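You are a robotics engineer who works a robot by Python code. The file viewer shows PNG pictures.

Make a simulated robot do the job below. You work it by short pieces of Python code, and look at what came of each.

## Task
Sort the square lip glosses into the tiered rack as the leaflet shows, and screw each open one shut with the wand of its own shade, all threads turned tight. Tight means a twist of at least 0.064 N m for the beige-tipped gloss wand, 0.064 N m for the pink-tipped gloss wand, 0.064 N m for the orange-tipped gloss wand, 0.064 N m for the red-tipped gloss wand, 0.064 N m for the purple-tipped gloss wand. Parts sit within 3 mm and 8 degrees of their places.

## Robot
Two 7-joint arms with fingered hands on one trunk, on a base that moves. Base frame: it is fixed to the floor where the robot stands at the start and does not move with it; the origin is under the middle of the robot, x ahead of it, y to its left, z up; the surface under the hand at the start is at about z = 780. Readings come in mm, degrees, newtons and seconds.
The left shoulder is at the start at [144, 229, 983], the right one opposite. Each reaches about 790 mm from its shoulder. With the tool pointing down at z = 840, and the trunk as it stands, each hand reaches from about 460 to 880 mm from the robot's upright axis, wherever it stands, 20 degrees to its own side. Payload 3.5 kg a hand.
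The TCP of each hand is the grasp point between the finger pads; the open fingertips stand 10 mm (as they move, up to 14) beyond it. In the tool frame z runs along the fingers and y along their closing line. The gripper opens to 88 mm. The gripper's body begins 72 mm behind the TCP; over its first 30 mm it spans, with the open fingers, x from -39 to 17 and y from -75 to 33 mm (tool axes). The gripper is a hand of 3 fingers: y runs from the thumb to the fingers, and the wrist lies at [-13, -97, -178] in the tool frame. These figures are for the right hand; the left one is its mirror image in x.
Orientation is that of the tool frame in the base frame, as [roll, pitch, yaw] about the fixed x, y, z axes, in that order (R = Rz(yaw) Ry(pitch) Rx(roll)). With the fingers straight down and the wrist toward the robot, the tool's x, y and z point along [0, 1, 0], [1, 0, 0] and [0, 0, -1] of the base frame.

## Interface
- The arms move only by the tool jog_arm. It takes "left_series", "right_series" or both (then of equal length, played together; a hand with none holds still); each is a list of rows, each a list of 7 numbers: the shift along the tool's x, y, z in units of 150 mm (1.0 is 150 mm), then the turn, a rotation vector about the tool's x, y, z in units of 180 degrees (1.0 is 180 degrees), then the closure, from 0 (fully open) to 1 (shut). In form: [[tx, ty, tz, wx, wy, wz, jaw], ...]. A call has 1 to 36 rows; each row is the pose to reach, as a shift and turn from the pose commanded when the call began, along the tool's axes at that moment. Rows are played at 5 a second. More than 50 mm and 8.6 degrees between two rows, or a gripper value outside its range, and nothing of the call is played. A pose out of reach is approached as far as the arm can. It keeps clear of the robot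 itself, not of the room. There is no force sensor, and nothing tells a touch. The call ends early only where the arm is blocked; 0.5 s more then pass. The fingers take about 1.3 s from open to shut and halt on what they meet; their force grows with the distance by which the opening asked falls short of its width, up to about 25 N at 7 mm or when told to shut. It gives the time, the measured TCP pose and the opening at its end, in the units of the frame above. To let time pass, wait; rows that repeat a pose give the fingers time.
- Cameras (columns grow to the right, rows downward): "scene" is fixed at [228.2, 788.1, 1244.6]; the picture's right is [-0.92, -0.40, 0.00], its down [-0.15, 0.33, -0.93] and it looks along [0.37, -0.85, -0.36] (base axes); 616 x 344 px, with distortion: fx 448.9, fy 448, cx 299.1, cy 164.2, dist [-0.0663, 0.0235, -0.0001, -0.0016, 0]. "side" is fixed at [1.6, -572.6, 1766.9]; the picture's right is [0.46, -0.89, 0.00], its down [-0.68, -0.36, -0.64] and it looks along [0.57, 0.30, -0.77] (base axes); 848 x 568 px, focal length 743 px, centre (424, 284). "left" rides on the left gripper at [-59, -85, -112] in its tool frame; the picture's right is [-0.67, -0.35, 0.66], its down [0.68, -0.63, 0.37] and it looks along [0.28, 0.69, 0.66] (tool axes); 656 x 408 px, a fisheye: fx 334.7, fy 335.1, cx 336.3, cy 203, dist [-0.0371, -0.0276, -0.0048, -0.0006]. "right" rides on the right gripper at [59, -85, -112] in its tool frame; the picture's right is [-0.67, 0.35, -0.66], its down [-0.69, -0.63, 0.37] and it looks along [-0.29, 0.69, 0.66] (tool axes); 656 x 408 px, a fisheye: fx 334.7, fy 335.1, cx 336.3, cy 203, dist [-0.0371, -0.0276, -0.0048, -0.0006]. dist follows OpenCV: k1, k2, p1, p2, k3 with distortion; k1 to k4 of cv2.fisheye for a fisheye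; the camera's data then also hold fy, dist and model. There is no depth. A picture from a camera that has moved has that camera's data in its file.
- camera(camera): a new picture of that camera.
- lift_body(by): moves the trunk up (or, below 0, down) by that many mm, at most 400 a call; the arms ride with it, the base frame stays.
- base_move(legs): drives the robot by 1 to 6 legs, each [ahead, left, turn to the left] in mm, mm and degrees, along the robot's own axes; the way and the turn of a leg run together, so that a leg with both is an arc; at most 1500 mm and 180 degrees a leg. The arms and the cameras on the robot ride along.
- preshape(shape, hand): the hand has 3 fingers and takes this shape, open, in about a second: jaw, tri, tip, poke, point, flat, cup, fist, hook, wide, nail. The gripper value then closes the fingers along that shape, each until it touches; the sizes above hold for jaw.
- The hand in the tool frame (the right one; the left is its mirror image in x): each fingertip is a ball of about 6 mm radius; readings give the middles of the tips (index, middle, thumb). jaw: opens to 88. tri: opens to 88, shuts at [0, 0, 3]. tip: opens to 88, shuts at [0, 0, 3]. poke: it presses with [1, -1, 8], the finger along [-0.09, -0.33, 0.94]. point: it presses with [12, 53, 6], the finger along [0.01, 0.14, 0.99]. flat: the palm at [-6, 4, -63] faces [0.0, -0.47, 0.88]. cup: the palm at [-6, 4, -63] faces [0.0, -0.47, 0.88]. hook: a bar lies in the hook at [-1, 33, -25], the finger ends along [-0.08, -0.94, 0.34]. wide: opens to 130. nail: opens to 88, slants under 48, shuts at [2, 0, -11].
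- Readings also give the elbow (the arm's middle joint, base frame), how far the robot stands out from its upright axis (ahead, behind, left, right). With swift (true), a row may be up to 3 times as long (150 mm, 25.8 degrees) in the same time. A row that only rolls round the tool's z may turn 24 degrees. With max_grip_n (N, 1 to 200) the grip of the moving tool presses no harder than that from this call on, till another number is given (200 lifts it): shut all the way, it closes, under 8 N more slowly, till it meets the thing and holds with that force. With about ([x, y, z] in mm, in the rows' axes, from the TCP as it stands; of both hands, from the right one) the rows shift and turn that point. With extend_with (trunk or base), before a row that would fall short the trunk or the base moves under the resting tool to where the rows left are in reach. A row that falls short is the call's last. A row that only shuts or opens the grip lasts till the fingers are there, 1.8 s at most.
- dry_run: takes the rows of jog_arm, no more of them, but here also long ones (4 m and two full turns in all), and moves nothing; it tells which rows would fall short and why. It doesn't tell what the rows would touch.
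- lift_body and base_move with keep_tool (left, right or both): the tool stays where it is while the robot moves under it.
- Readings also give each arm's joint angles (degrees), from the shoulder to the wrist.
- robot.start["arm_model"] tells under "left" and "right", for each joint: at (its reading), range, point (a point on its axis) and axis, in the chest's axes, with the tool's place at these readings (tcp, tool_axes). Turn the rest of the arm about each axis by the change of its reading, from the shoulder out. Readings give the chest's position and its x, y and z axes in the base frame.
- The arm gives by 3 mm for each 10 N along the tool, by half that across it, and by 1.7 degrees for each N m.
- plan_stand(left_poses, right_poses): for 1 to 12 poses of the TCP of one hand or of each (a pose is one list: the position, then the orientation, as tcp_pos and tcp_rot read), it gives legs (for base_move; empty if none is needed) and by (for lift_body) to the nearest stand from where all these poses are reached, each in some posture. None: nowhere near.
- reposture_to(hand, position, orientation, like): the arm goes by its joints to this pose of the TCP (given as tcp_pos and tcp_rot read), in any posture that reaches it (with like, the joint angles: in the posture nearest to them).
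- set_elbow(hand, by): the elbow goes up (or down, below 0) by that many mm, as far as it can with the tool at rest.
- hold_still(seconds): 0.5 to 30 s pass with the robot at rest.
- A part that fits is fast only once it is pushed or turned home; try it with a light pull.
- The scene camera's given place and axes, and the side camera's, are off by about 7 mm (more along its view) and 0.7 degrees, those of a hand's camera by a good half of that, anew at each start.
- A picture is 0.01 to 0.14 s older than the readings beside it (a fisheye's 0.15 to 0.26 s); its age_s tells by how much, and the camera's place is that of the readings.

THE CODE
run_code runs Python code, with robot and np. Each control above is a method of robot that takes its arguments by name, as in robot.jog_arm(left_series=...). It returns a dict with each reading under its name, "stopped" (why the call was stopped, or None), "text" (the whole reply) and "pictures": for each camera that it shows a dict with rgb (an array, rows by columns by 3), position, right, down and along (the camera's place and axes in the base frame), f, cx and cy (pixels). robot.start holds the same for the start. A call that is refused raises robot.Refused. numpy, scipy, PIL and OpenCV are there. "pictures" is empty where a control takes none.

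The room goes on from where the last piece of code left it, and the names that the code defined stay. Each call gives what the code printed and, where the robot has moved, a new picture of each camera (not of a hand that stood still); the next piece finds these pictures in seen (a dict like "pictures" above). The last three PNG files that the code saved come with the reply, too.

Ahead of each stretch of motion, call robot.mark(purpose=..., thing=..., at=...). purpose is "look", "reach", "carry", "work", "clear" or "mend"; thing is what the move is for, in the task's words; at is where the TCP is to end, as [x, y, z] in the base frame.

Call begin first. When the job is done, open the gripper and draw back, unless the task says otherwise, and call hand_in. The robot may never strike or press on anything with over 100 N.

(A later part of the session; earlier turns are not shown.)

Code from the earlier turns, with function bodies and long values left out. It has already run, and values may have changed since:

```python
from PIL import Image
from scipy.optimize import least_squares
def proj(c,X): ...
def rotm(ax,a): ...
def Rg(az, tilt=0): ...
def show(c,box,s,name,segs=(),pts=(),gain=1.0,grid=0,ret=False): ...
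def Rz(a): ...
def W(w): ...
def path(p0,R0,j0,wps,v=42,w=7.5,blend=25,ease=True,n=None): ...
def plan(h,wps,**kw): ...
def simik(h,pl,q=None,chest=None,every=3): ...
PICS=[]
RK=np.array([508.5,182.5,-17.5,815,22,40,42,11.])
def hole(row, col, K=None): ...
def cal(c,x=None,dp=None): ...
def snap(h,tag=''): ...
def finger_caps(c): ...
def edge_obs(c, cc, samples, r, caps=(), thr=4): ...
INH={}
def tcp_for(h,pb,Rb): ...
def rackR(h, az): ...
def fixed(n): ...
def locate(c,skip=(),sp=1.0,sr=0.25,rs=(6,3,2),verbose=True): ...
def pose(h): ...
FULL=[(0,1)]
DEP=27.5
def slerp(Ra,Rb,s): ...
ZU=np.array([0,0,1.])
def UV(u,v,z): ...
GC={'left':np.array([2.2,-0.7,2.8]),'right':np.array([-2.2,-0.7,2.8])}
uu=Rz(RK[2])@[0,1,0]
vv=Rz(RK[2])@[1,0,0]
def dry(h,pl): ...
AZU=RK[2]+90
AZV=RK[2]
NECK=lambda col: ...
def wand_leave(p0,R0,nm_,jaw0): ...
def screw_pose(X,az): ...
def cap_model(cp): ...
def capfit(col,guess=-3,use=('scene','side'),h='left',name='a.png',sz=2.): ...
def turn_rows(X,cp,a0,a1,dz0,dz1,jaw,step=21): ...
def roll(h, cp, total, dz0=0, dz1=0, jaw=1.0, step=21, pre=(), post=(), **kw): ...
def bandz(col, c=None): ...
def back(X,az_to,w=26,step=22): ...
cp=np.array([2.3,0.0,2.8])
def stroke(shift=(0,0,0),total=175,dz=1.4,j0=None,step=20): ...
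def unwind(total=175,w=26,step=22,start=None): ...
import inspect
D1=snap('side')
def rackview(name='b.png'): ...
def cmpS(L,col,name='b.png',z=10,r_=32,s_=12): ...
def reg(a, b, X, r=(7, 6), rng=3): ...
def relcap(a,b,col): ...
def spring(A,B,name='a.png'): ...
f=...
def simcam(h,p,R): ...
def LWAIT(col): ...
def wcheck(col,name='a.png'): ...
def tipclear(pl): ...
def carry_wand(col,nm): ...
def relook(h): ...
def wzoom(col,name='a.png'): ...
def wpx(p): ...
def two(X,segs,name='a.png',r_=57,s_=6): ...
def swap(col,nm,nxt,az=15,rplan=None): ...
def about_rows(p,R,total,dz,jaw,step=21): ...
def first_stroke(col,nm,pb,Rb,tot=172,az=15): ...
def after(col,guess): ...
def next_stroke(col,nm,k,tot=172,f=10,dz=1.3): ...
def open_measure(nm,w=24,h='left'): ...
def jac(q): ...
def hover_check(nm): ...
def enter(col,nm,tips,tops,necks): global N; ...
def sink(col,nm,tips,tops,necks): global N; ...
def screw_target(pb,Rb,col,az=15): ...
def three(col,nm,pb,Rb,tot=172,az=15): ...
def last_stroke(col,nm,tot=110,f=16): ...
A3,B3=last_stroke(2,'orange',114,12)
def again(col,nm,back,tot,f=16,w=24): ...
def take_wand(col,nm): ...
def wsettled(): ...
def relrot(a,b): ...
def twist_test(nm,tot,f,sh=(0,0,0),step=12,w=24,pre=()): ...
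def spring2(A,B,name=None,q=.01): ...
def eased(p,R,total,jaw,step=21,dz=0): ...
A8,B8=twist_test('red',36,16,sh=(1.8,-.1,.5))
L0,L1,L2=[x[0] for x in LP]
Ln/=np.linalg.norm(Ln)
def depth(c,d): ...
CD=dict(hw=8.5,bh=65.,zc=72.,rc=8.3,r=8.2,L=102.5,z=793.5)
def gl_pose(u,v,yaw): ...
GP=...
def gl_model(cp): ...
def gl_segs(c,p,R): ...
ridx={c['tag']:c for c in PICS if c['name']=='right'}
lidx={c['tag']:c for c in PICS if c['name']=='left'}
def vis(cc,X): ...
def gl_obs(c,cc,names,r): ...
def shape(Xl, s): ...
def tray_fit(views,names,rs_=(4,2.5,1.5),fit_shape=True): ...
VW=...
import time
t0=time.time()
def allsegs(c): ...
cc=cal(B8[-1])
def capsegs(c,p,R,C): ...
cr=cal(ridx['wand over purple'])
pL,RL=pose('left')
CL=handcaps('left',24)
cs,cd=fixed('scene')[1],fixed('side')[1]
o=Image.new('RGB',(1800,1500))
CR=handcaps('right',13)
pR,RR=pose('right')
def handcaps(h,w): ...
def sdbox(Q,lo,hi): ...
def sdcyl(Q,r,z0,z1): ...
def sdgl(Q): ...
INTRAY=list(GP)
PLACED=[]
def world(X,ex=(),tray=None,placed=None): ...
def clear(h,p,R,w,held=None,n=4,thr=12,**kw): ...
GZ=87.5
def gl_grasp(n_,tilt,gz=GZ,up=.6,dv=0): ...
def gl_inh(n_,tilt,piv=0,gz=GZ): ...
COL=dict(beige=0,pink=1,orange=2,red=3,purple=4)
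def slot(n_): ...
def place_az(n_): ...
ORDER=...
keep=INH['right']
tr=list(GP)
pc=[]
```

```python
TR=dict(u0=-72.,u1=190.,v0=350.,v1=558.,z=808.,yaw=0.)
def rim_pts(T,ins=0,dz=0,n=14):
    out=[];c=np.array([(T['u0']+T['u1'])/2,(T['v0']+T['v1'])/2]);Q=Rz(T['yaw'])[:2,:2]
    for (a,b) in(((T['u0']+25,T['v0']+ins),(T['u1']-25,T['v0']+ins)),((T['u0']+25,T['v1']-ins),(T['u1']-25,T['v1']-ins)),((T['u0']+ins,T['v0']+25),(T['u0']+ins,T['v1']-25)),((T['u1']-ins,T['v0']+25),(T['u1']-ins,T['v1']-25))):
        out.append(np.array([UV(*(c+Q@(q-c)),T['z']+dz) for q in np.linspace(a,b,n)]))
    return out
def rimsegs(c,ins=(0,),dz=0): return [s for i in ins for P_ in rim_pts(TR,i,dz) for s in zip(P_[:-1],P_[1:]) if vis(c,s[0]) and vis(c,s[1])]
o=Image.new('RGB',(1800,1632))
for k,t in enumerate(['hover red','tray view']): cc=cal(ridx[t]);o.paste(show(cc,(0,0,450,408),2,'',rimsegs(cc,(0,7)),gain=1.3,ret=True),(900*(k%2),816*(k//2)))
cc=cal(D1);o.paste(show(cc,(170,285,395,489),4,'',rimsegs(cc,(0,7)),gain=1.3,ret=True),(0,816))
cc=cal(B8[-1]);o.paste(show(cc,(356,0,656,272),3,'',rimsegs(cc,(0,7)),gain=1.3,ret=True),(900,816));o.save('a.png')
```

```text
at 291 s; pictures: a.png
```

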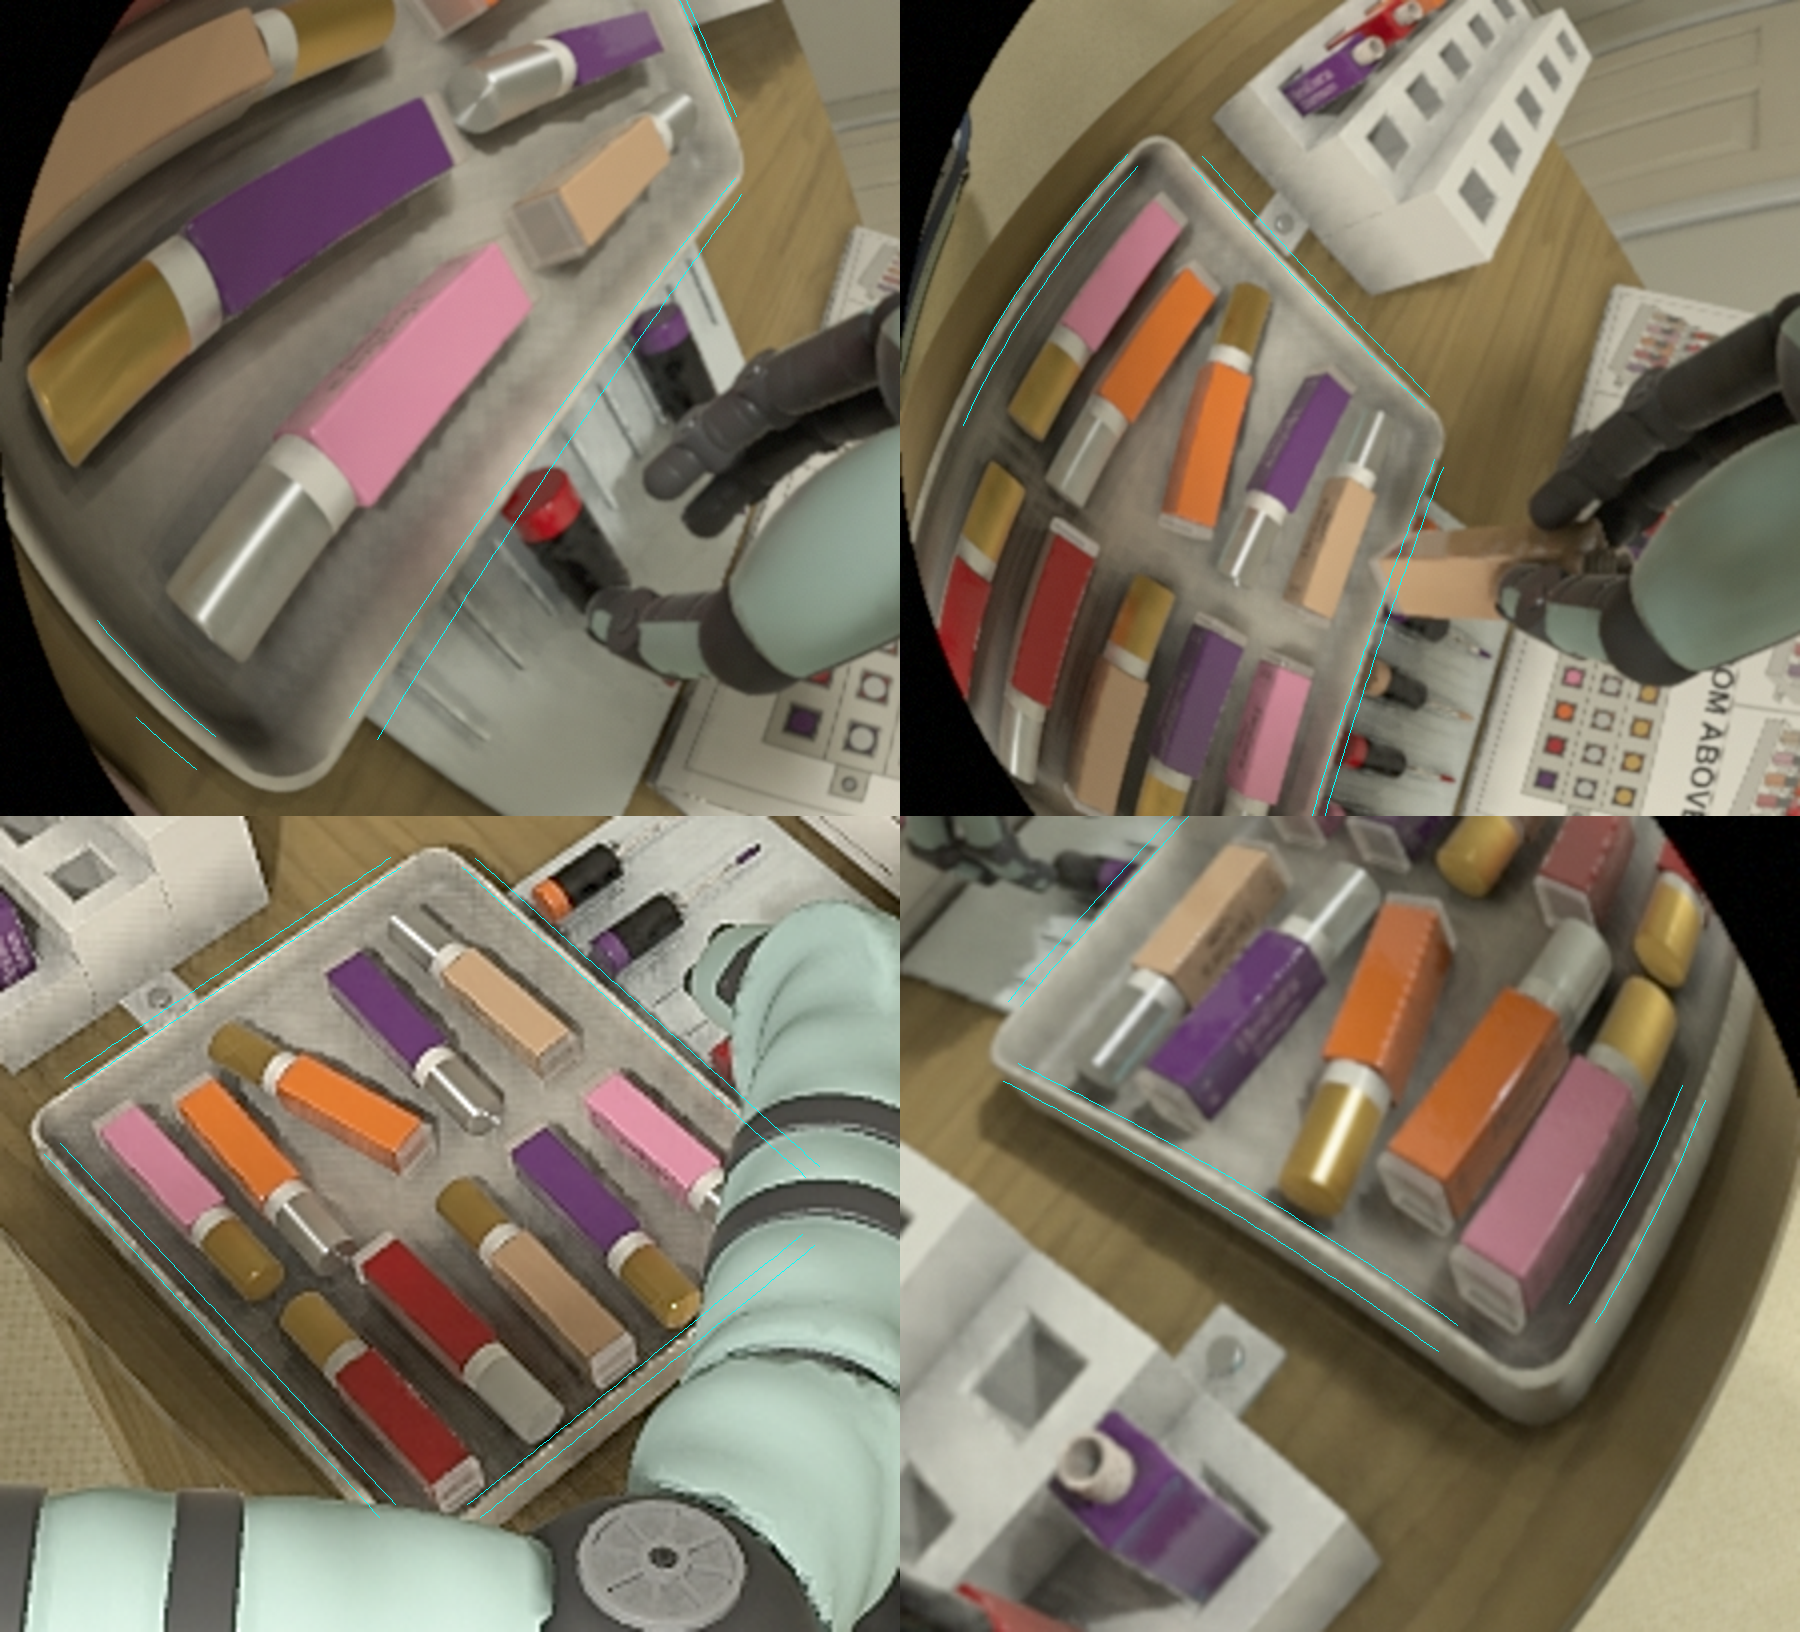

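```python
TR.update(u0=-68.5,u1=186.5,v0=351.,v1=554.,z=807.)
def rim_obs(c,r):
    cc=cal(c);out=[];cen=UV(59,452,807)
    for k,P_ in enumerate(rim_pts(TR)):
        nrm=[-vv,vv,-uu,uu][k]
        if (cc['position']-P_[7])@nrm>15: continue
        T=(P_[-1]-P_[0])/np.linalg.norm(P_[-1]-P_[0]);idx_=[i for i,X in enumerate(P_) if vis(cc,X)]
        out+=[(k,idx_[j],uv,n) for j,uv,n in edge_obs(c,cc,[(P_[i],T) for i in idx_],r,finger_caps(c) if c['name'] in('left','right') else (),thr=4)]
    return cc,out
for r in(4,2.5,1.5):
    O=[rim_obs(c,r) for c in VW+[ridx['orange wand held'],ridx['red wand held']]];ks=list(TR);x0=np.array([TR[k] for k in ks])
    def f(x):
        P_=rim_pts(dict(zip(ks,x)));e=np.concatenate([[(proj(cc,P_[k][i])[0]-uv)@n for k,i,uv,n in ob] for cc,ob in O])/.7;f.e=e;return np.r_[np.sign(e)*np.sqrt(np.log1p(e*e)),(x-x0)/3]
    x=least_squares(f,x0).x;TR=dict(zip(ks,x));print(x,len(f.e),(abs(f.e)<1.4).mean())
o=Image.new('RGB',(1800,1600))
cc=cal(ridx['hover pink']);o.paste(show(cc,(130,170,310,330),5,'',rimsegs(cc,(0,3)),gain=1.3,ret=True),(0,0))
cc=cal(B8[-1]);o.paste(show(cc,(476,60,656,220),5,'',rimsegs(cc,(0,3)),gain=1.3,ret=True),(900,0))
cc=cal(lidx['red back']);o.paste(show(cc,(476,10,656,330),5,'',rimsegs(cc,(0,3)),gain=1.3,ret=True).crop((0,800,900,1600)),(0,800))
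cc=cal(lidx['red back']);o.paste(show(cc,(476,0,656,160),5,'',rimsegs(cc,(0,3)),gain=1.3,ret=True),(900,800));o.save('a.png')
```

```text
[-68.66 186.6  349.93 554.36 805.77  -0.09] 223 0.7982062780269058
[-68.68 186.7  349.86 554.41 805.68  -0.09] 223 0.8385650224215246
[-68.68 186.89 349.89 554.49 805.57  -0.08] 218 0.8577981651376146
at 291 s; pictures: a.png
```

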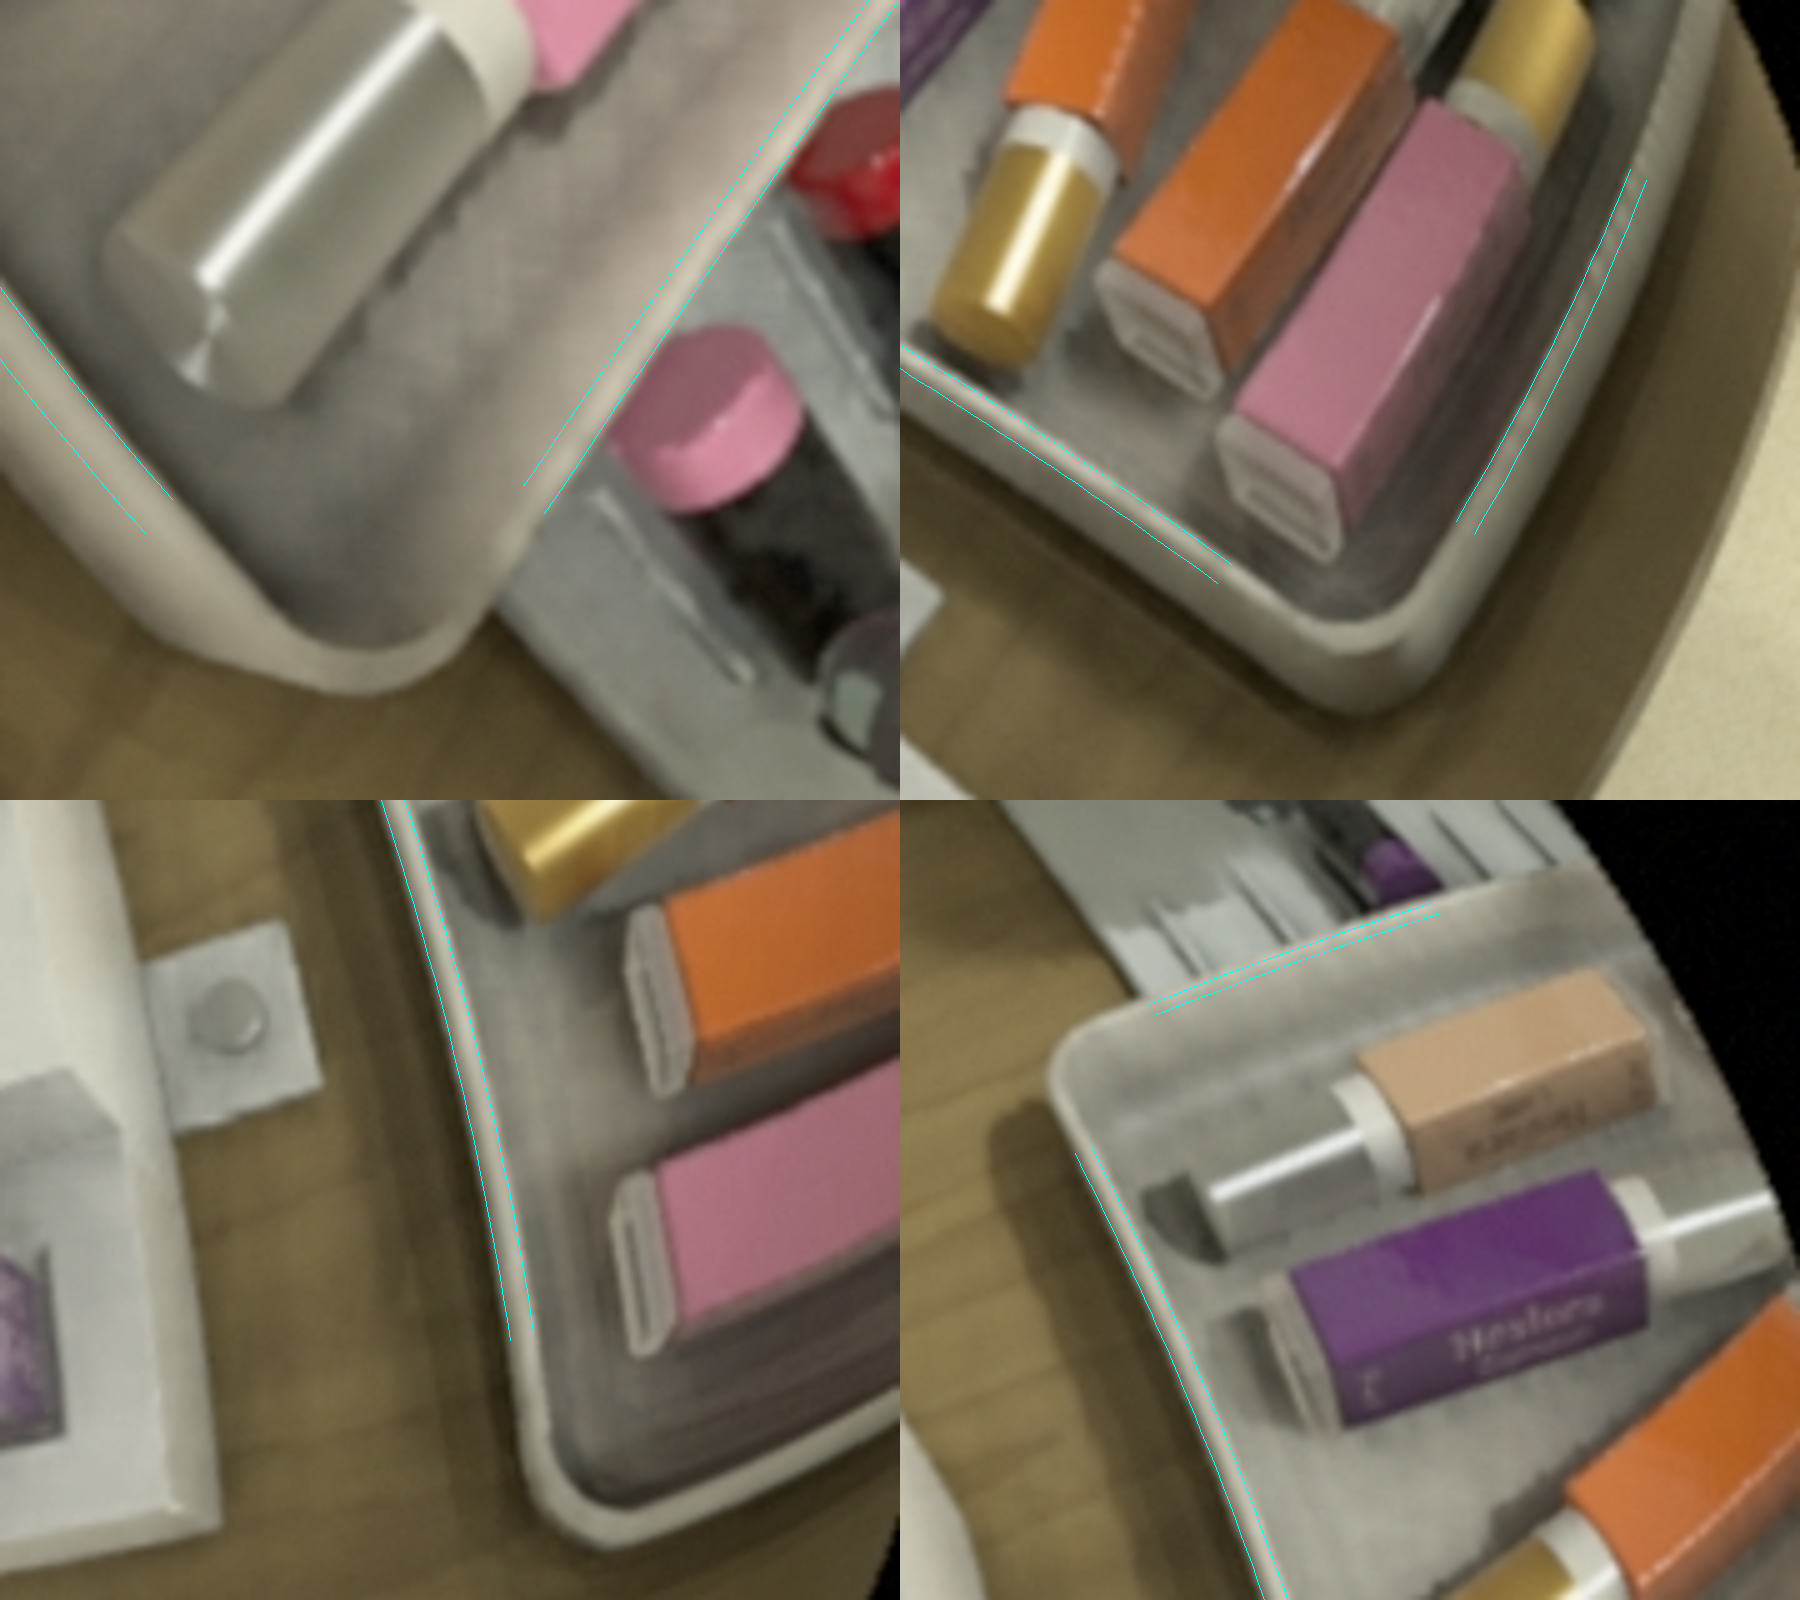

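```python
src=inspect.getsource(world).replace("((-72,350,780),(-65,558,808)),((183,350,780),(190,558,808)),((-72,350,780),(190,357,808)),((-72,551,780),(190,558,808))","((-68.7,349.9,780),(-65.7,554.5,806)),((183.9,349.9,780),(186.9,554.5,806)),((-68.7,349.9,780),(186.9,352.9,806)),((-68.7,551.5,780),(186.9,554.5,806))");exec(src)
def clear(h,p,R,w,held=None,n=4,thr=12,**kw):
    C=handcaps(h,w);X=[];r=[];nm=[]
    for a,b,rr,k in C:
        for s in np.linspace(0,1,8): X.append(p+R@(a+s*(b-a)));r.append(rr);nm.append(k)
    if held is not None:
        for z in np.linspace(9,92,9): X.append(p+R@(held[0]+held[1][:,2]*z));r.append(11.5 if z<66 else 9);nm.append('gloss')
    D=world(np.array(X),**kw);out=sorted((round(float((d-r).min()),1),nm[int((d-r).argmin())],k) for k,d in D.items())
    return [o for o in out if o[0]<thr and o[2]!='floor'][:n]
tr=list(GP)
for n_ in ORDER:
    print(n_)
    for dv in(-4,-2,0,2,4):
        tg,Rk=gl_grasp(n_,20,dv=dv,up=1.);print('  ',dv,clear('right',tg,Rk,21,tray=tr,placed=[],thr=3))
    tr.remove(n_)
```

```text
silver beige
   -4 [(-6.0, 'thumb', 'silver purple'), (-1.7, 'index tip', 'silver beige'), (2.9, 'index', 'wall')]
   -2 [(-4.5, 'thumb', 'silver purple'), (0.3, 'index tip', 'silver beige'), (0.9, 'index', 'wall')]
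   0 [(-2.7, 'thumb', 'silver purple'), (-0.9, 'index', 'wall'), (0.5, 'thumb tip', 'silver beige')]
   2 [(-2.7, 'index', 'wall'), (-1.5, 'thumb tip', 'silver beige'), (-0.9, 'thumb', 'silver purple')]
   4 [(-4.7, 'index', 'wall'), (-3.5, 'thumb tip', 'silver beige'), (0.8, 'thumb', 'silver purple')]
silver purple
   -4 [(-6.8, 'thumb tip', 'gold orange'), (-1.7, 'middle tip', 'silver purple')]
   -2 [(-5.3, 'thumb tip', 'gold orange'), (0.3, 'middle tip', 'silver purple')]
   0 [(-4.6, 'thumb', 'gold orange'), (0.7, 'thumb tip', 'silver purple')]
   2 [(-3.5, 'thumb', 'gold orange'), (-1.3, 'thumb tip', 'silver purple')]
   4 [(-3.2, 'thumb tip', 'silver purple'), (-2.0, 'thumb', 'gold orange')]
silver red
   -4 [(-2.6, 'thumb', 'gold red'), (-1.7, 'middle tip', 'silver red'), (0.5, 'middle', 'gold beige')]
   -2 [(-1.3, 'middle', 'gold beige'), (-0.9, 'thumb', 'gold red'), (0.3, 'middle tip', 'silver red')]
   0 [(-3.0, 'middle', 'gold beige'), (0.7, 'thumb tip', 'silver red'), (0.9, 'thumb', 'gold red')]
   2 [(-4.9, 'middle', 'gold beige'), (-1.3, 'thumb tip', 'silver red'), (2.8, 'thumb', 'gold red')]
   4 [(-6.1, 'middle', 'gold beige'), (-3.2, 'thumb tip', 'silver red')]
silver orange
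   -4 [(-8.4, 'thumb tip', 'gold pink'), (-1.7, 'middle tip', 'silver orange')]
   -2 [(-6.6, 'thumb tip', 'gold pink'), (0.3, 'middle tip', 'silver orange')]
   0 [(-4.8, 'thumb tip', 'gold pink'), (0.7, 'thumb tip', 'silver orange')]
   2 [(-2.9, 'thumb tip', 'gold pink'), (-1.3, 'thumb tip', 'silver orange')]
   4 [(-3.2, 'thumb tip', 'silver orange'), (-1.4, 'thumb', 'gold pink')]
silver pink
   -4 [(-3.4, 'middle', 'wall'), (-1.7, 'middle tip', 'silver pink')]
   -2 [(-5.3, 'middle', 'wall'), (0.3, 'middle tip', 'silver pink')]
   0 [(-6.5, 'middle', 'wall'), (0.7, 'thumb tip', 'silver pink')]
   2 [(-8.3, 'middle', 'wall'), (-1.3, 'thumb tip', 'silver pink')]
   4 [(-8.4, 'middle', 'wall'), (-3.2, 'thumb tip', 'silver pink')]
gold beige
   -4 [(-1.7, 'index tip', 'gold beige'), (0.0, 'index', 'gold purple')]
   -2 [(-1.8, 'index', 'gold purple'), (0.3, 'index tip', 'gold beige')]
   0 [(-3.7, 'index', 'gold purple'), (0.5, 'thumb tip', 'gold beige')]
   2 [(-5.5, 'index', 'gold purple'), (-1.5, 'thumb tip', 'gold beige')]
   4 [(-7.2, 'index', 'gold purple'), (-3.5, 'thumb tip', 'gold beige')]
gold pink
   -4 [(-5.7, 'thumb', 'wall'), (-1.7, 'middle tip', 'gold pink')]
   -2 [(-3.9, 'thumb', 'wall'), (0.3, 'middle tip', 'gold pink')]
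   0 [(-2.1, 'thumb', 'wall'), (0.7, 'thumb tip', 'gold pink')]
   2 [(-1.3, 'thumb tip', 'gold pink'), (-0.3, 'thumb', 'wall')]
   4 [(-3.2, 'thumb tip', 'gold pink'), (1.5, 'thumb', 'wall')]
gold orange
   -4 [(-1.7, 'index tip', 'gold orange'), (0.3, 'index', 'wall')]
   -2 [(-0.1, 'index', 'wall'), (0.3, 'index tip', 'gold orange')]
   0 [(-0.5, 'index', 'wall'), (0.5, 'thumb tip', 'gold orange')]
   2 [(-1.5, 'thumb tip', 'gold orange'), (-1.0, 'index', 'wall')]
   4 [(-3.5, 'thumb tip', 'gold orange'), (-1.4, 'index', 'wall')]
gold red
   -4 [(-4.2, 'thumb', 'wall'), (-1.7, 'index tip', 'gold red')]
   -2 [(-2.3, 'thumb', 'wall'), (0.3, 'index tip', 'gold red')]
   0 [(-0.6, 'thumb', 'wall'), (0.5, 'thumb tip', 'gold red')]
   2 [(-1.5, 'thumb tip', 'gold red'), (1.2, 'thumb', 'wall')]
   4 [(-3.5, 'thumb tip', 'gold red')]
gold purple
   -4 [(-1.7, 'middle tip', 'gold purple')]
   -2 [(0.3, 'middle tip', 'gold purple')]
   0 [(0.7, 'thumb tip', 'gold purple')]
   2 [(-1.3, 'thumb tip', 'gold purple')]
   4 [(-3.2, 'thumb tip', 'gold purple')]
at 291 s; pictures: none, as the robot has not moved
```

```python
def hands_gap(pl,pr,wl=25,wr=25):
    def pts(h,p,R,w): 
        C=handcaps(h,w);return np.array([p+R@(a+s*(b-a)) for a,b,r,_ in C for s in(0,.5,1)]),np.array([r for a,b,r,_ in C for s in(0,.5,1)])
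    out=[]
    for i in range(max(len(pl),len(pr))):
        X,r=pts('left',*pl[min(i,len(pl)-1)][:2],wl);Y,s=pts('right',*pr[min(i,len(pr)-1)][:2],wr);out.append(int((np.linalg.norm(X[:,None]-Y[None],axis=2)-r[:,None]-s[None]).min()))
    return out
tg,Rk=gl_grasp('silver beige',20);RW_=(tg-uu*150+[0,0,75],Rk)
def rplan():
    p0,R0=pose('right');b=p0-R0[:,2]*38+[0,0,8]
    return path(p0,R0,W(28),[(b,R0,W(28),22),(b-uu*45+[0,0,18],slerp(R0,Rk,.2),W(26)),(RW_[0]+[0,0,8]+uu*10,slerp(R0,Rk,.95),W(21)),(*RW_,W(21),20)],blend=25,w=8)
pr=rplan();print(len(pr),dry('right',pr));print([clear('right',p,R,26,n=1,thr=25) for p,R,_ in pr[2:]]);simik('right',pr,every=4)
p1,R1=screw_pose(NECK(4)+[0,0,22],8);print(hands_gap(about_rows(p1,R1@Rz(-20),200,0,0),[pr[-1]]))
```

```text
15 right hand would fall short: row 8, 9, 10, 11, 12, 13, 14, 15 (row 8: joint 3, 5 at its end (1 is at the shoulder); short by 4.0 mm and 2.0 degrees; another posture of the arm reaches the last pose; with extend_with the robot looks for a place from which the rows are in reach)
[[], [], [], [], [], [], [], [], [], [], [], [], []]
0 [448. 113. 879.] [ 46.  51. -61. 101. 120. -20.  18.] 0.0 43 [ 244. -291. 1022.]
4 [448.  44. 915.] [ 52.  67. -61. 116.  83. -31.  67.] 0.0 28 [ 231. -338. 1094.]
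8 [472. -41. 900.] [ 58.  70. -62. 119.  72. -65.  93.] 0.0 25 [ 237. -341. 1124.]
12 [ 500. -127.  881.] [ 64.  65. -69. 114.  70. -99. 108.] 0.0 30 [ 265. -319. 1122.]
14 [ 501. -149.  871.] [  65.   62.  -73.  111.   70. -108.  113.] 0.0 33 [ 273. -310. 1115.]
[80, 107, 103, 100, 99, 99, 97, 101, 104, 107]
at 291 s; pictures: scene, side
```

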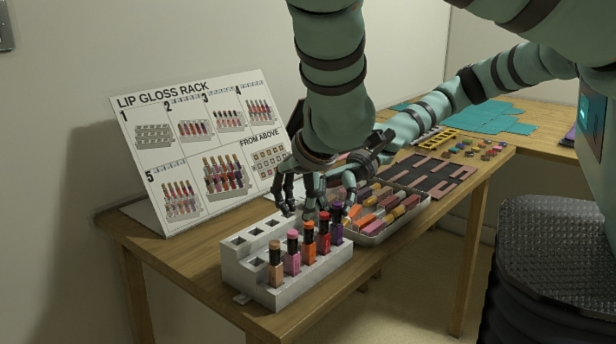

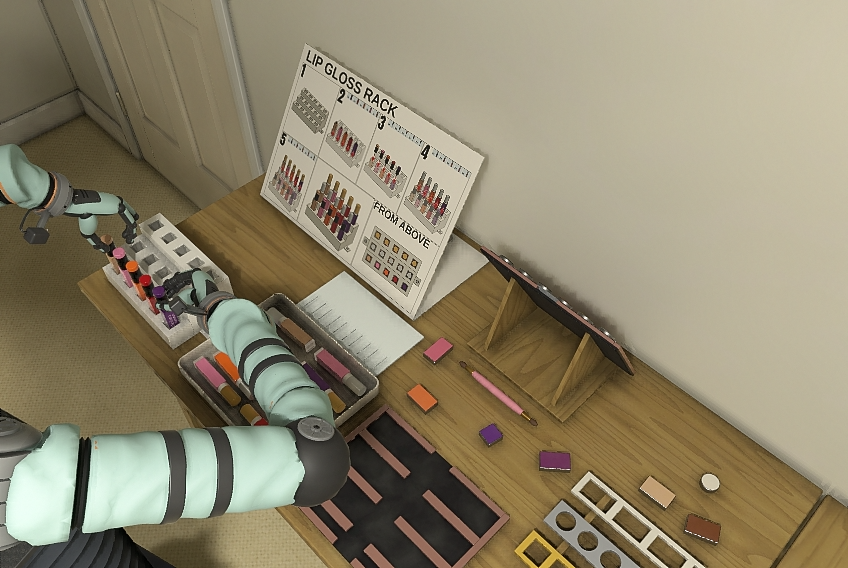

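```python
def rplan_v(az1,t1,az2,t2,w=8):
    p0,R0=pose('right');b=p0-R0[:,2]*38+[0,0,8];Ra,Rb_=Rg(az1,t1),Rg(az2,t2);e=RW_[0]
    return path(p0,R0,W(28),[(b,R0,W(28),22),(b+.35*(e-b)+[0,0,25],Ra,W(26)),(b+.75*(e-b)+[0,0,22],Rb_,W(23)),(*RW_,W(21))],blend=25,w=w)
for v_ in((22,30,5,0),(30,30,15,-5),(35,35,20,-10),(10,40,-5,10),(0,45,-15,15),(22,20,10,-15)):
    pr=rplan_v(*v_);print(v_,len(pr),dry('right',pr)[:170])
```

```text
(22, 30, 5, 0) 16 right hand would fall short: row 10, 11, 12, 13, 14, 15, 16 (row 10: joint 3, 5 at its end (1 is at the shoulder); short by 22.0 mm and 9.0 degrees; another posture of th
(30, 30, 15, -5) 17 every row is in reach
(35, 35, 20, -10) 18 every row is in reach
(10, 40, -5, 10) 15 right hand would fall short: row 9, 10, 11, 12, 13, 14, 15 (row 9: joint 3, 5 at its end (1 is at the shoulder); short by 16.0 mm and 6.0 degrees; another posture of the 
(0, 45, -15, 15) 16 right hand would fall short: row 10, 11, 12, 13, 14, 15, 16 (row 10: joint 3, 5 at its end (1 is at the shoulder); short by 23.0 mm and 9.0 degrees; another posture of th
(22, 20, 10, -15) 17 right hand would fall short: row 10, 11, 12, 13, 14, 15, 16, 17 (row 10: joint 3, 5 at its end (1 is at the shoulder); short by 21.0 mm and 9.0 degrees; another posture o
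at 291 s; pictures: scene, side
```

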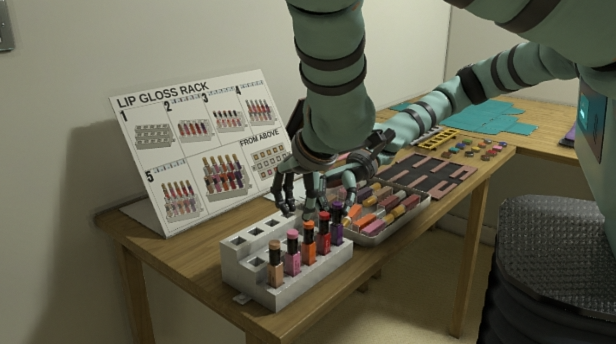

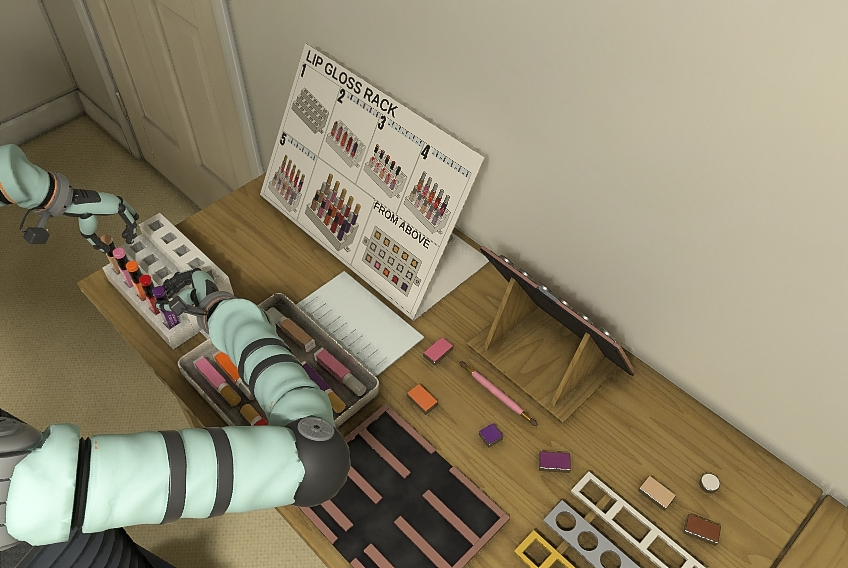

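```python
pr=rplan_v(35,35,20,-10);keep=INH['right']
def place_pose(n_,z,tilt=22,piv=4):
    k=INH['right'];INH['right']=gl_inh(n_,tilt,piv);o=tcp_for('right',hole(*slot(n_))+[0,0,z],rackR('right',place_az(n_)));INH['right']=k;return o
pre=[pr[i] for i in(3,6,9,12,15,len(pr)-1)]
for n_ in ORDER:
    tg,Rk=gl_grasp(n_,22);zt=56 if n_[0]=='s' else 56;p1,R1=place_pose(n_,zt);p2,_=place_pose(n_,-27.5)
    mid=(.5*(tg+p1)*[1,1,0]+[0,0,960],slerp(Rk,R1,.5),0);up=(tg+[0,0,50],Rk,0)
    ch_=[up,(tg,Rk,0),up,mid,(p1,R1,0),(p2,R1,0),(p2-R1[:,2]*35+[0,0,20],R1,0),mid,up]
    try: print(n_,dry('right',pre+ch_)[:200])
    except robot.Refused as e: print(n_,e)
    pl_=path(*pr[-1],[x[:2]+(0,) for x in ch_[:6]]);q,_=simik('right',pr,every=0);q2,m=simik('right',pl_,q=q,every=0);print('    my ik at place',q2.round(),round(m))
```

```text
silver beige every row is in reach
    my ik at place [ 33.   2. -37.  92.   8. -50. 110.] 25
silver purple every row is in reach
    my ik at place [ 52.  37. -73. 120.   8. -82.  30.] 13
silver red every row is in reach
    my ik at place [ 54.  29. -72. 113.   9. -83.  29.] 2
silver orange every row is in reach
    my ik at place [ 57.  23. -73. 106.  10. -83.  30.] 9
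silver pink right hand would fall short: row 11, 12, 13, 14 (row 11: the arm would meet the other arm; short by 30.0 mm and 9.0 degrees; another posture of the arm reaches the last pose; with extend_with the robo
    my ik at place [ 66.  18. -79.  97.  14. -83.  37.] 17
gold beige every row is in reach
    my ik at place [ 39.   4. -33.  87.  15. -50. 108.] 24
gold pink right hand would fall short: row 12, 13, 14 (row 12: the arm would meet the other arm; short by 73.0 mm and 0.0 degrees; another posture of the arm reaches the last pose; with extend_with the robot lo
    my ik at place [ 67.  20. -73.  94.  15. -76.  29.] 7
gold orange every row is in reach
    my ik at place [ 30.  12. -28. 102.  25. -53. 100.] 27
gold red every row is in reach
    my ik at place [ 26.  17. -26. 107.  30. -53.  97.] 11
gold purple every row is in reach
    my ik at place [ 55.  39. -68. 117.  13. -75.  25.] 11
at 291 s; pictures: scene, side
```

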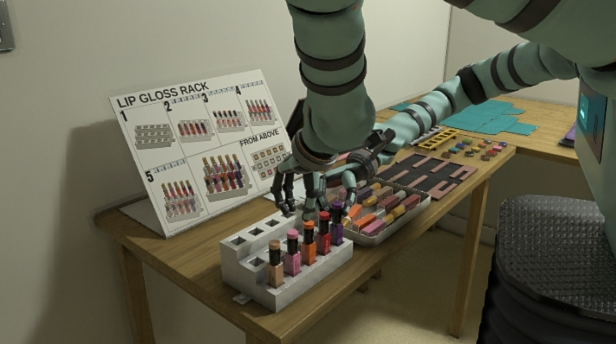

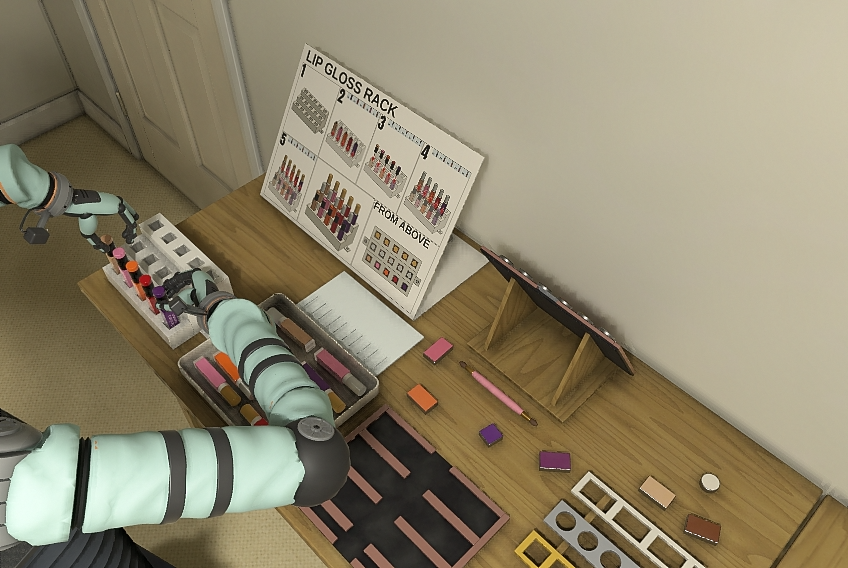

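```python
pb,Rb=swap(4,'purple',None,az=8,rplan=lambda:rplan_v(35,35,20,-10))
for az,tot in((8,174),(8,180),(12,180),(5,174)):
    p1,R1=screw_target(pb,Rb,4,az);rows=plan('left',[(p1,R1,W(25),14)])+about_rows(p1,R1,tot,1.4,W(25),20);rows+=about_rows(*rows[-1][:2],-tot,0,W(25),22);print(az,tot,dry('left',rows)[:200])
```

```text
hand gap [118, 127, 143, 163, 177, 180, 179, 176, 173, 177, 189, 205, 220, 233, 247, 260, 272, 277]
left [444.84 118.04 915.44] [179.99   0.26  98.21] read-cmd [-0.1  -0.7   0.81] w 24.7 rows 18 
   q [125.8, 18.5, -121.4, 109.2, 84.4, -66.5, 153.7] elb [332.8, 306.0, 1315.3] t 296.4
right [ 500.19 -150.37  871.12] [179.76  19.99  73.46] read-cmd [-0.74 -1.21  0.4 ] w 20.6 rows 18 
   q [78.8, 63.6, -91.9, 111.7, 70.6, -99.2, 118.6] elb [291.5, -299.9, 1170.5] t 296.4
locate n 33 in 21 rms px 0.54 shift from first guess [ 1.06 -0.14  0.12 -0.23 -0.27 -0.04]
fit n 109/120 in 90 x [ 1.07 -0.07  0.34 -0.29  0.89  0.  ] sd [0.31 0.35 0.37 0.64 0.61 0.01] costs [np.float64(40.6), np.float64(40.7), np.float64(41.1), np.float64(41.2)]
cap foot - neck top [ 1.11  0.3  -2.16] lean [0.89 0.29]
8 174 every row is in reach
8 180 left hand would fall short: row 13, 14 (row 13: the arm would meet the robot's body; short by 0.0 mm and 143.0 degrees; another posture of the arm reaches the last pose; with extend_with the robot loo
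12 180 every row is in reach
5 174 every row is in reach
at 296 s; pictures: scene, right, left, side, a.png
```

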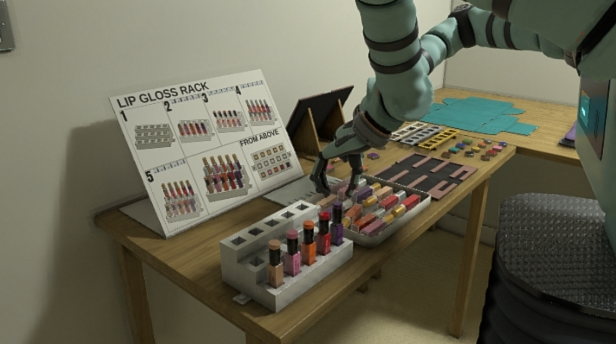

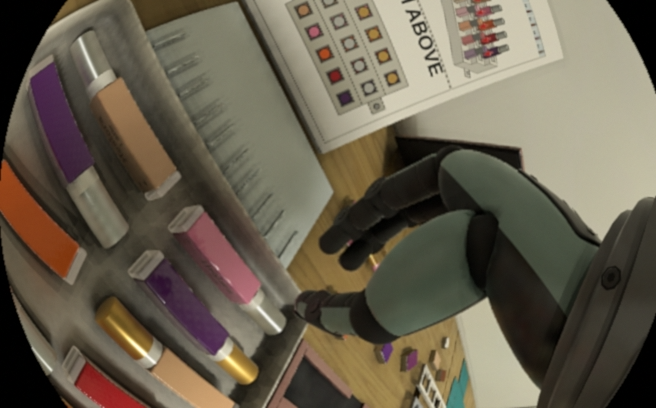

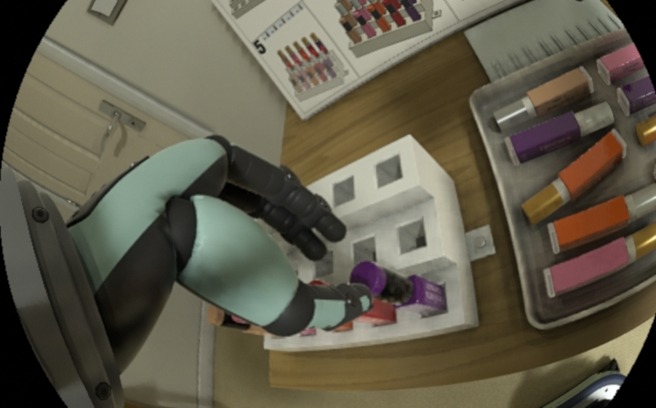

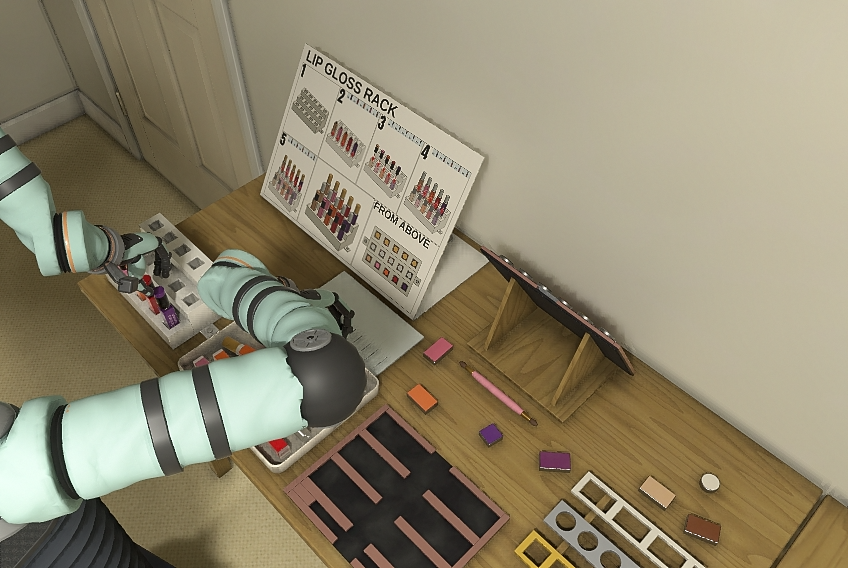

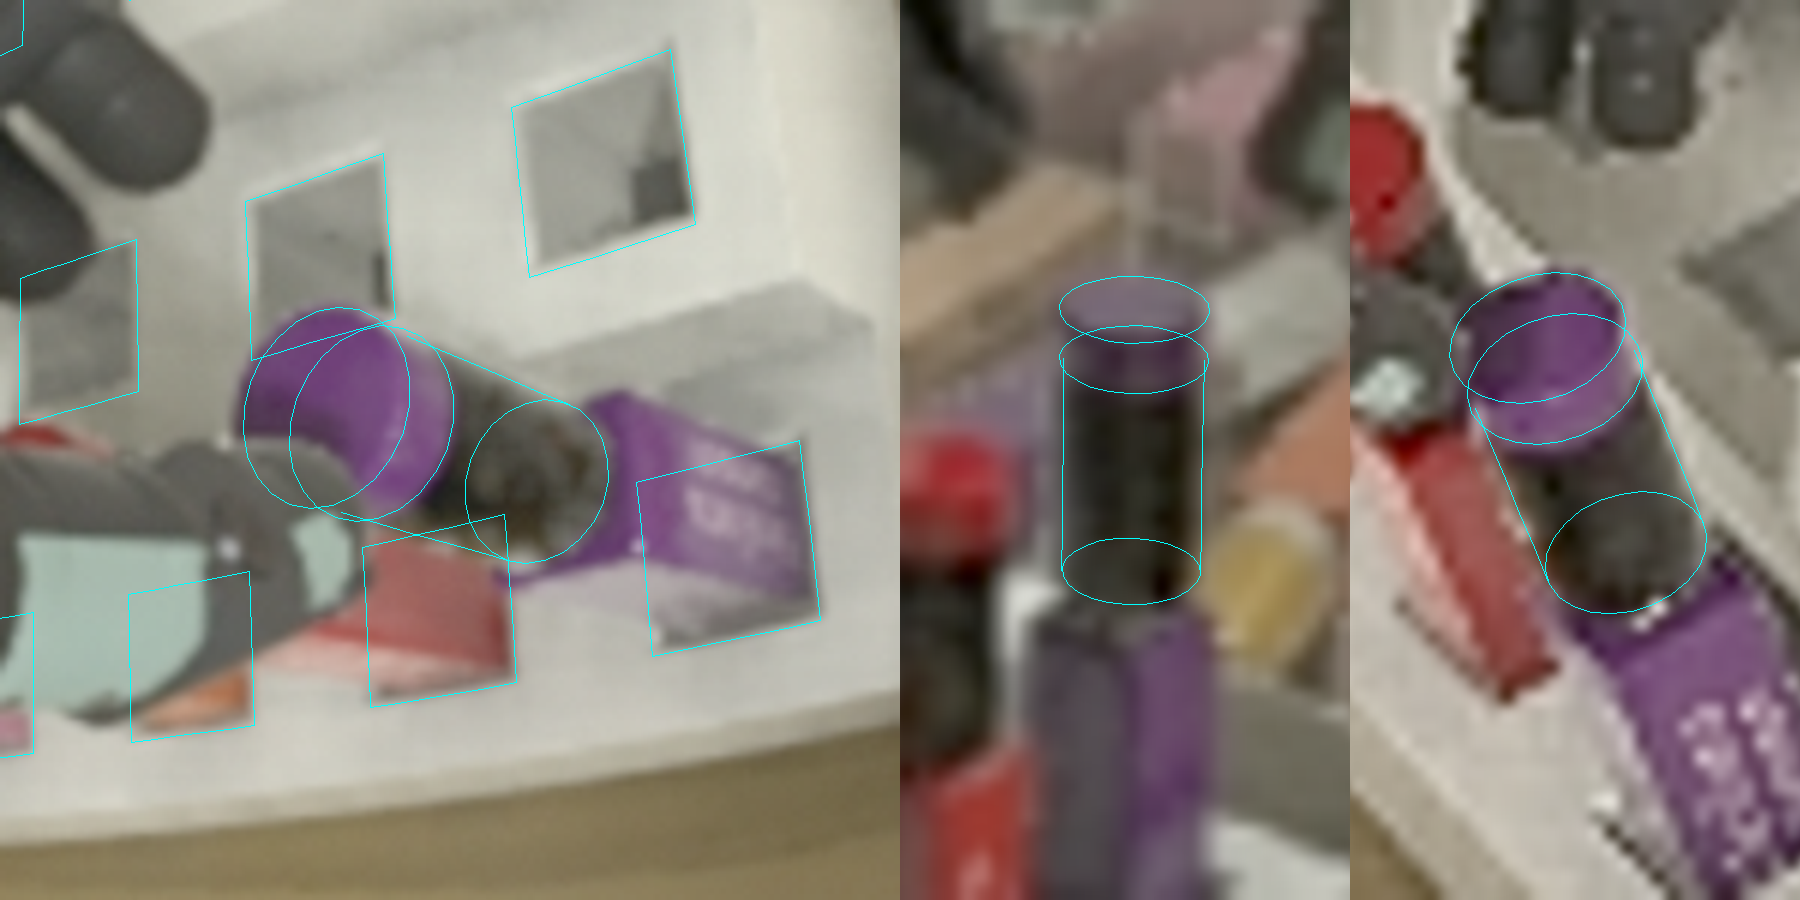

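```python
def unwind(total=175,w=26,step=22,start=None):
    p,R=start or pose('left');rows=[(p,R,W(w))];n=int(np.ceil((total-7)/step))
    for x in [(total-7)*k/n for k in range(1,n+1)]+[total]:
        Rr=R@Rz(-x);rows.append((p+R@cp-Rr@cp,Rr,W(w)))
    return rows
pb,Rb=three(4,'purple',pb,Rb,174,8)
assert np.linalg.norm(after.e)<4
pb,Rb=next_stroke(4,'purple',3.5,tot=110,dz=.6)
```

```text
left [445.58 118.79 882.72] [-179.97   -0.15   98.06] read-cmd [-2.42  1.07 -0.36] w 24.0 rows 24 
   q [121.6, 14.9, -123.6, 106.3, 80.8, -66.2, 156.2] elb [340.5, 292.2, 1291.0] t 303.1
locate n 21 in 11 rms px 0.2 shift from first guess [-0.3  -0.17 -0.2   0.01  0.04 -0.09]
fit n 97/120 in 75 x [ 0.45  0.15 -0.28  0.3   0.85  0.  ] sd [0.37 0.38 0.37 0.68 0.7  0.01] costs [np.float64(50.0), np.float64(50.2), np.float64(50.3), np.float64(51.1)]
cap foot - neck top [ 0.46  0.27 -4.28] lean [ 0.85 -0.3 ]
cap in tool - wanted [-0.3   0.16 -0.13]
left [444.59 119.24 881.48] [-179.89   -0.15   97.87] read-cmd [-2.16  2.11  0.85] w 21.4 rows 20 
   q [119.7, 16.0, -122.3, 106.5, 80.0, -68.1, 156.0] elb [343.3, 303.0, 1286.0] t 308.8
locate n 22 in 15 rms px 0.65 shift from first guess [-0.35 -0.49  1.16  0.02 -0.23 -0.05]
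fit n 98/120 in 75 x [ 0.51 -0.08 -0.2  -0.05  0.51 -0.  ] sd [0.37 0.35 0.36 0.66 0.71 0.01] costs [np.float64(50.2), np.float64(50.8), np.float64(51.1), np.float64(51.4)]
cap foot - neck top [ 0.55  0.09 -5.5 ] lean [0.51 0.05]
cap in tool - wanted [-0.61  0.56  1.56]
left [444.93 118.67 880.06] [-179.96   -0.15   97.83] read-cmd [-0.62  0.78 -2.  ] w 22.2 rows 21 
   q [119.3, 15.9, -122.1, 106.2, 79.9, -68.3, 155.8] elb [345.8, 299.4, 1281.0] t 314.5
locate n 21 in 15 rms px 0.64 shift from first guess [ 0.09 -0.83  0.41 -0.05 -0.12 -0.22]
fit n 95/120 in 76 x [0.89 0.26 0.07 0.38 0.59 0.  ] sd [0.37 0.34 0.39 0.62 0.7  0.01] costs [np.float64(52.1), np.float64(52.2), np.float64(52.2), np.float64(52.3)]
cap foot - neck top [ 0.83  0.5  -6.58] lean [ 0.59 -0.38]
cap in tool - wanted [0.83 0.4  0.25]
left [444.99 118.26 879.59] [180.    -0.32  97.83] read-cmd [-1.59  2.44 -1.13] w 23.5 rows 14 
   q [117.9, 16.8, -120.5, 106.2, 80.5, -70.9, 155.3] elb [351.6, 306.9, 1277.1] t 319.2
locate n 21 in 12 rms px 0.35 shift from first guess [ 0.15 -0.05  0.05  0.02 -0.03 -0.1 ]
fit n 98/120 in 78 x [ 0.9  -0.2   0.15  0.35  0.93 -0.  ] sd [0.36 0.31 0.37 0.63 0.69 0.01] costs [np.float64(46.6), np.float64(46.7), np.float64(46.7), np.float64(46.8)]
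cap foot - neck top [ 1.    0.08 -7.17] lean [ 0.93 -0.35]
cap in tool - wanted [-0.33  0.65 -0.03]
at 319 s; pictures: scene, left, side, b.png, a.png
```

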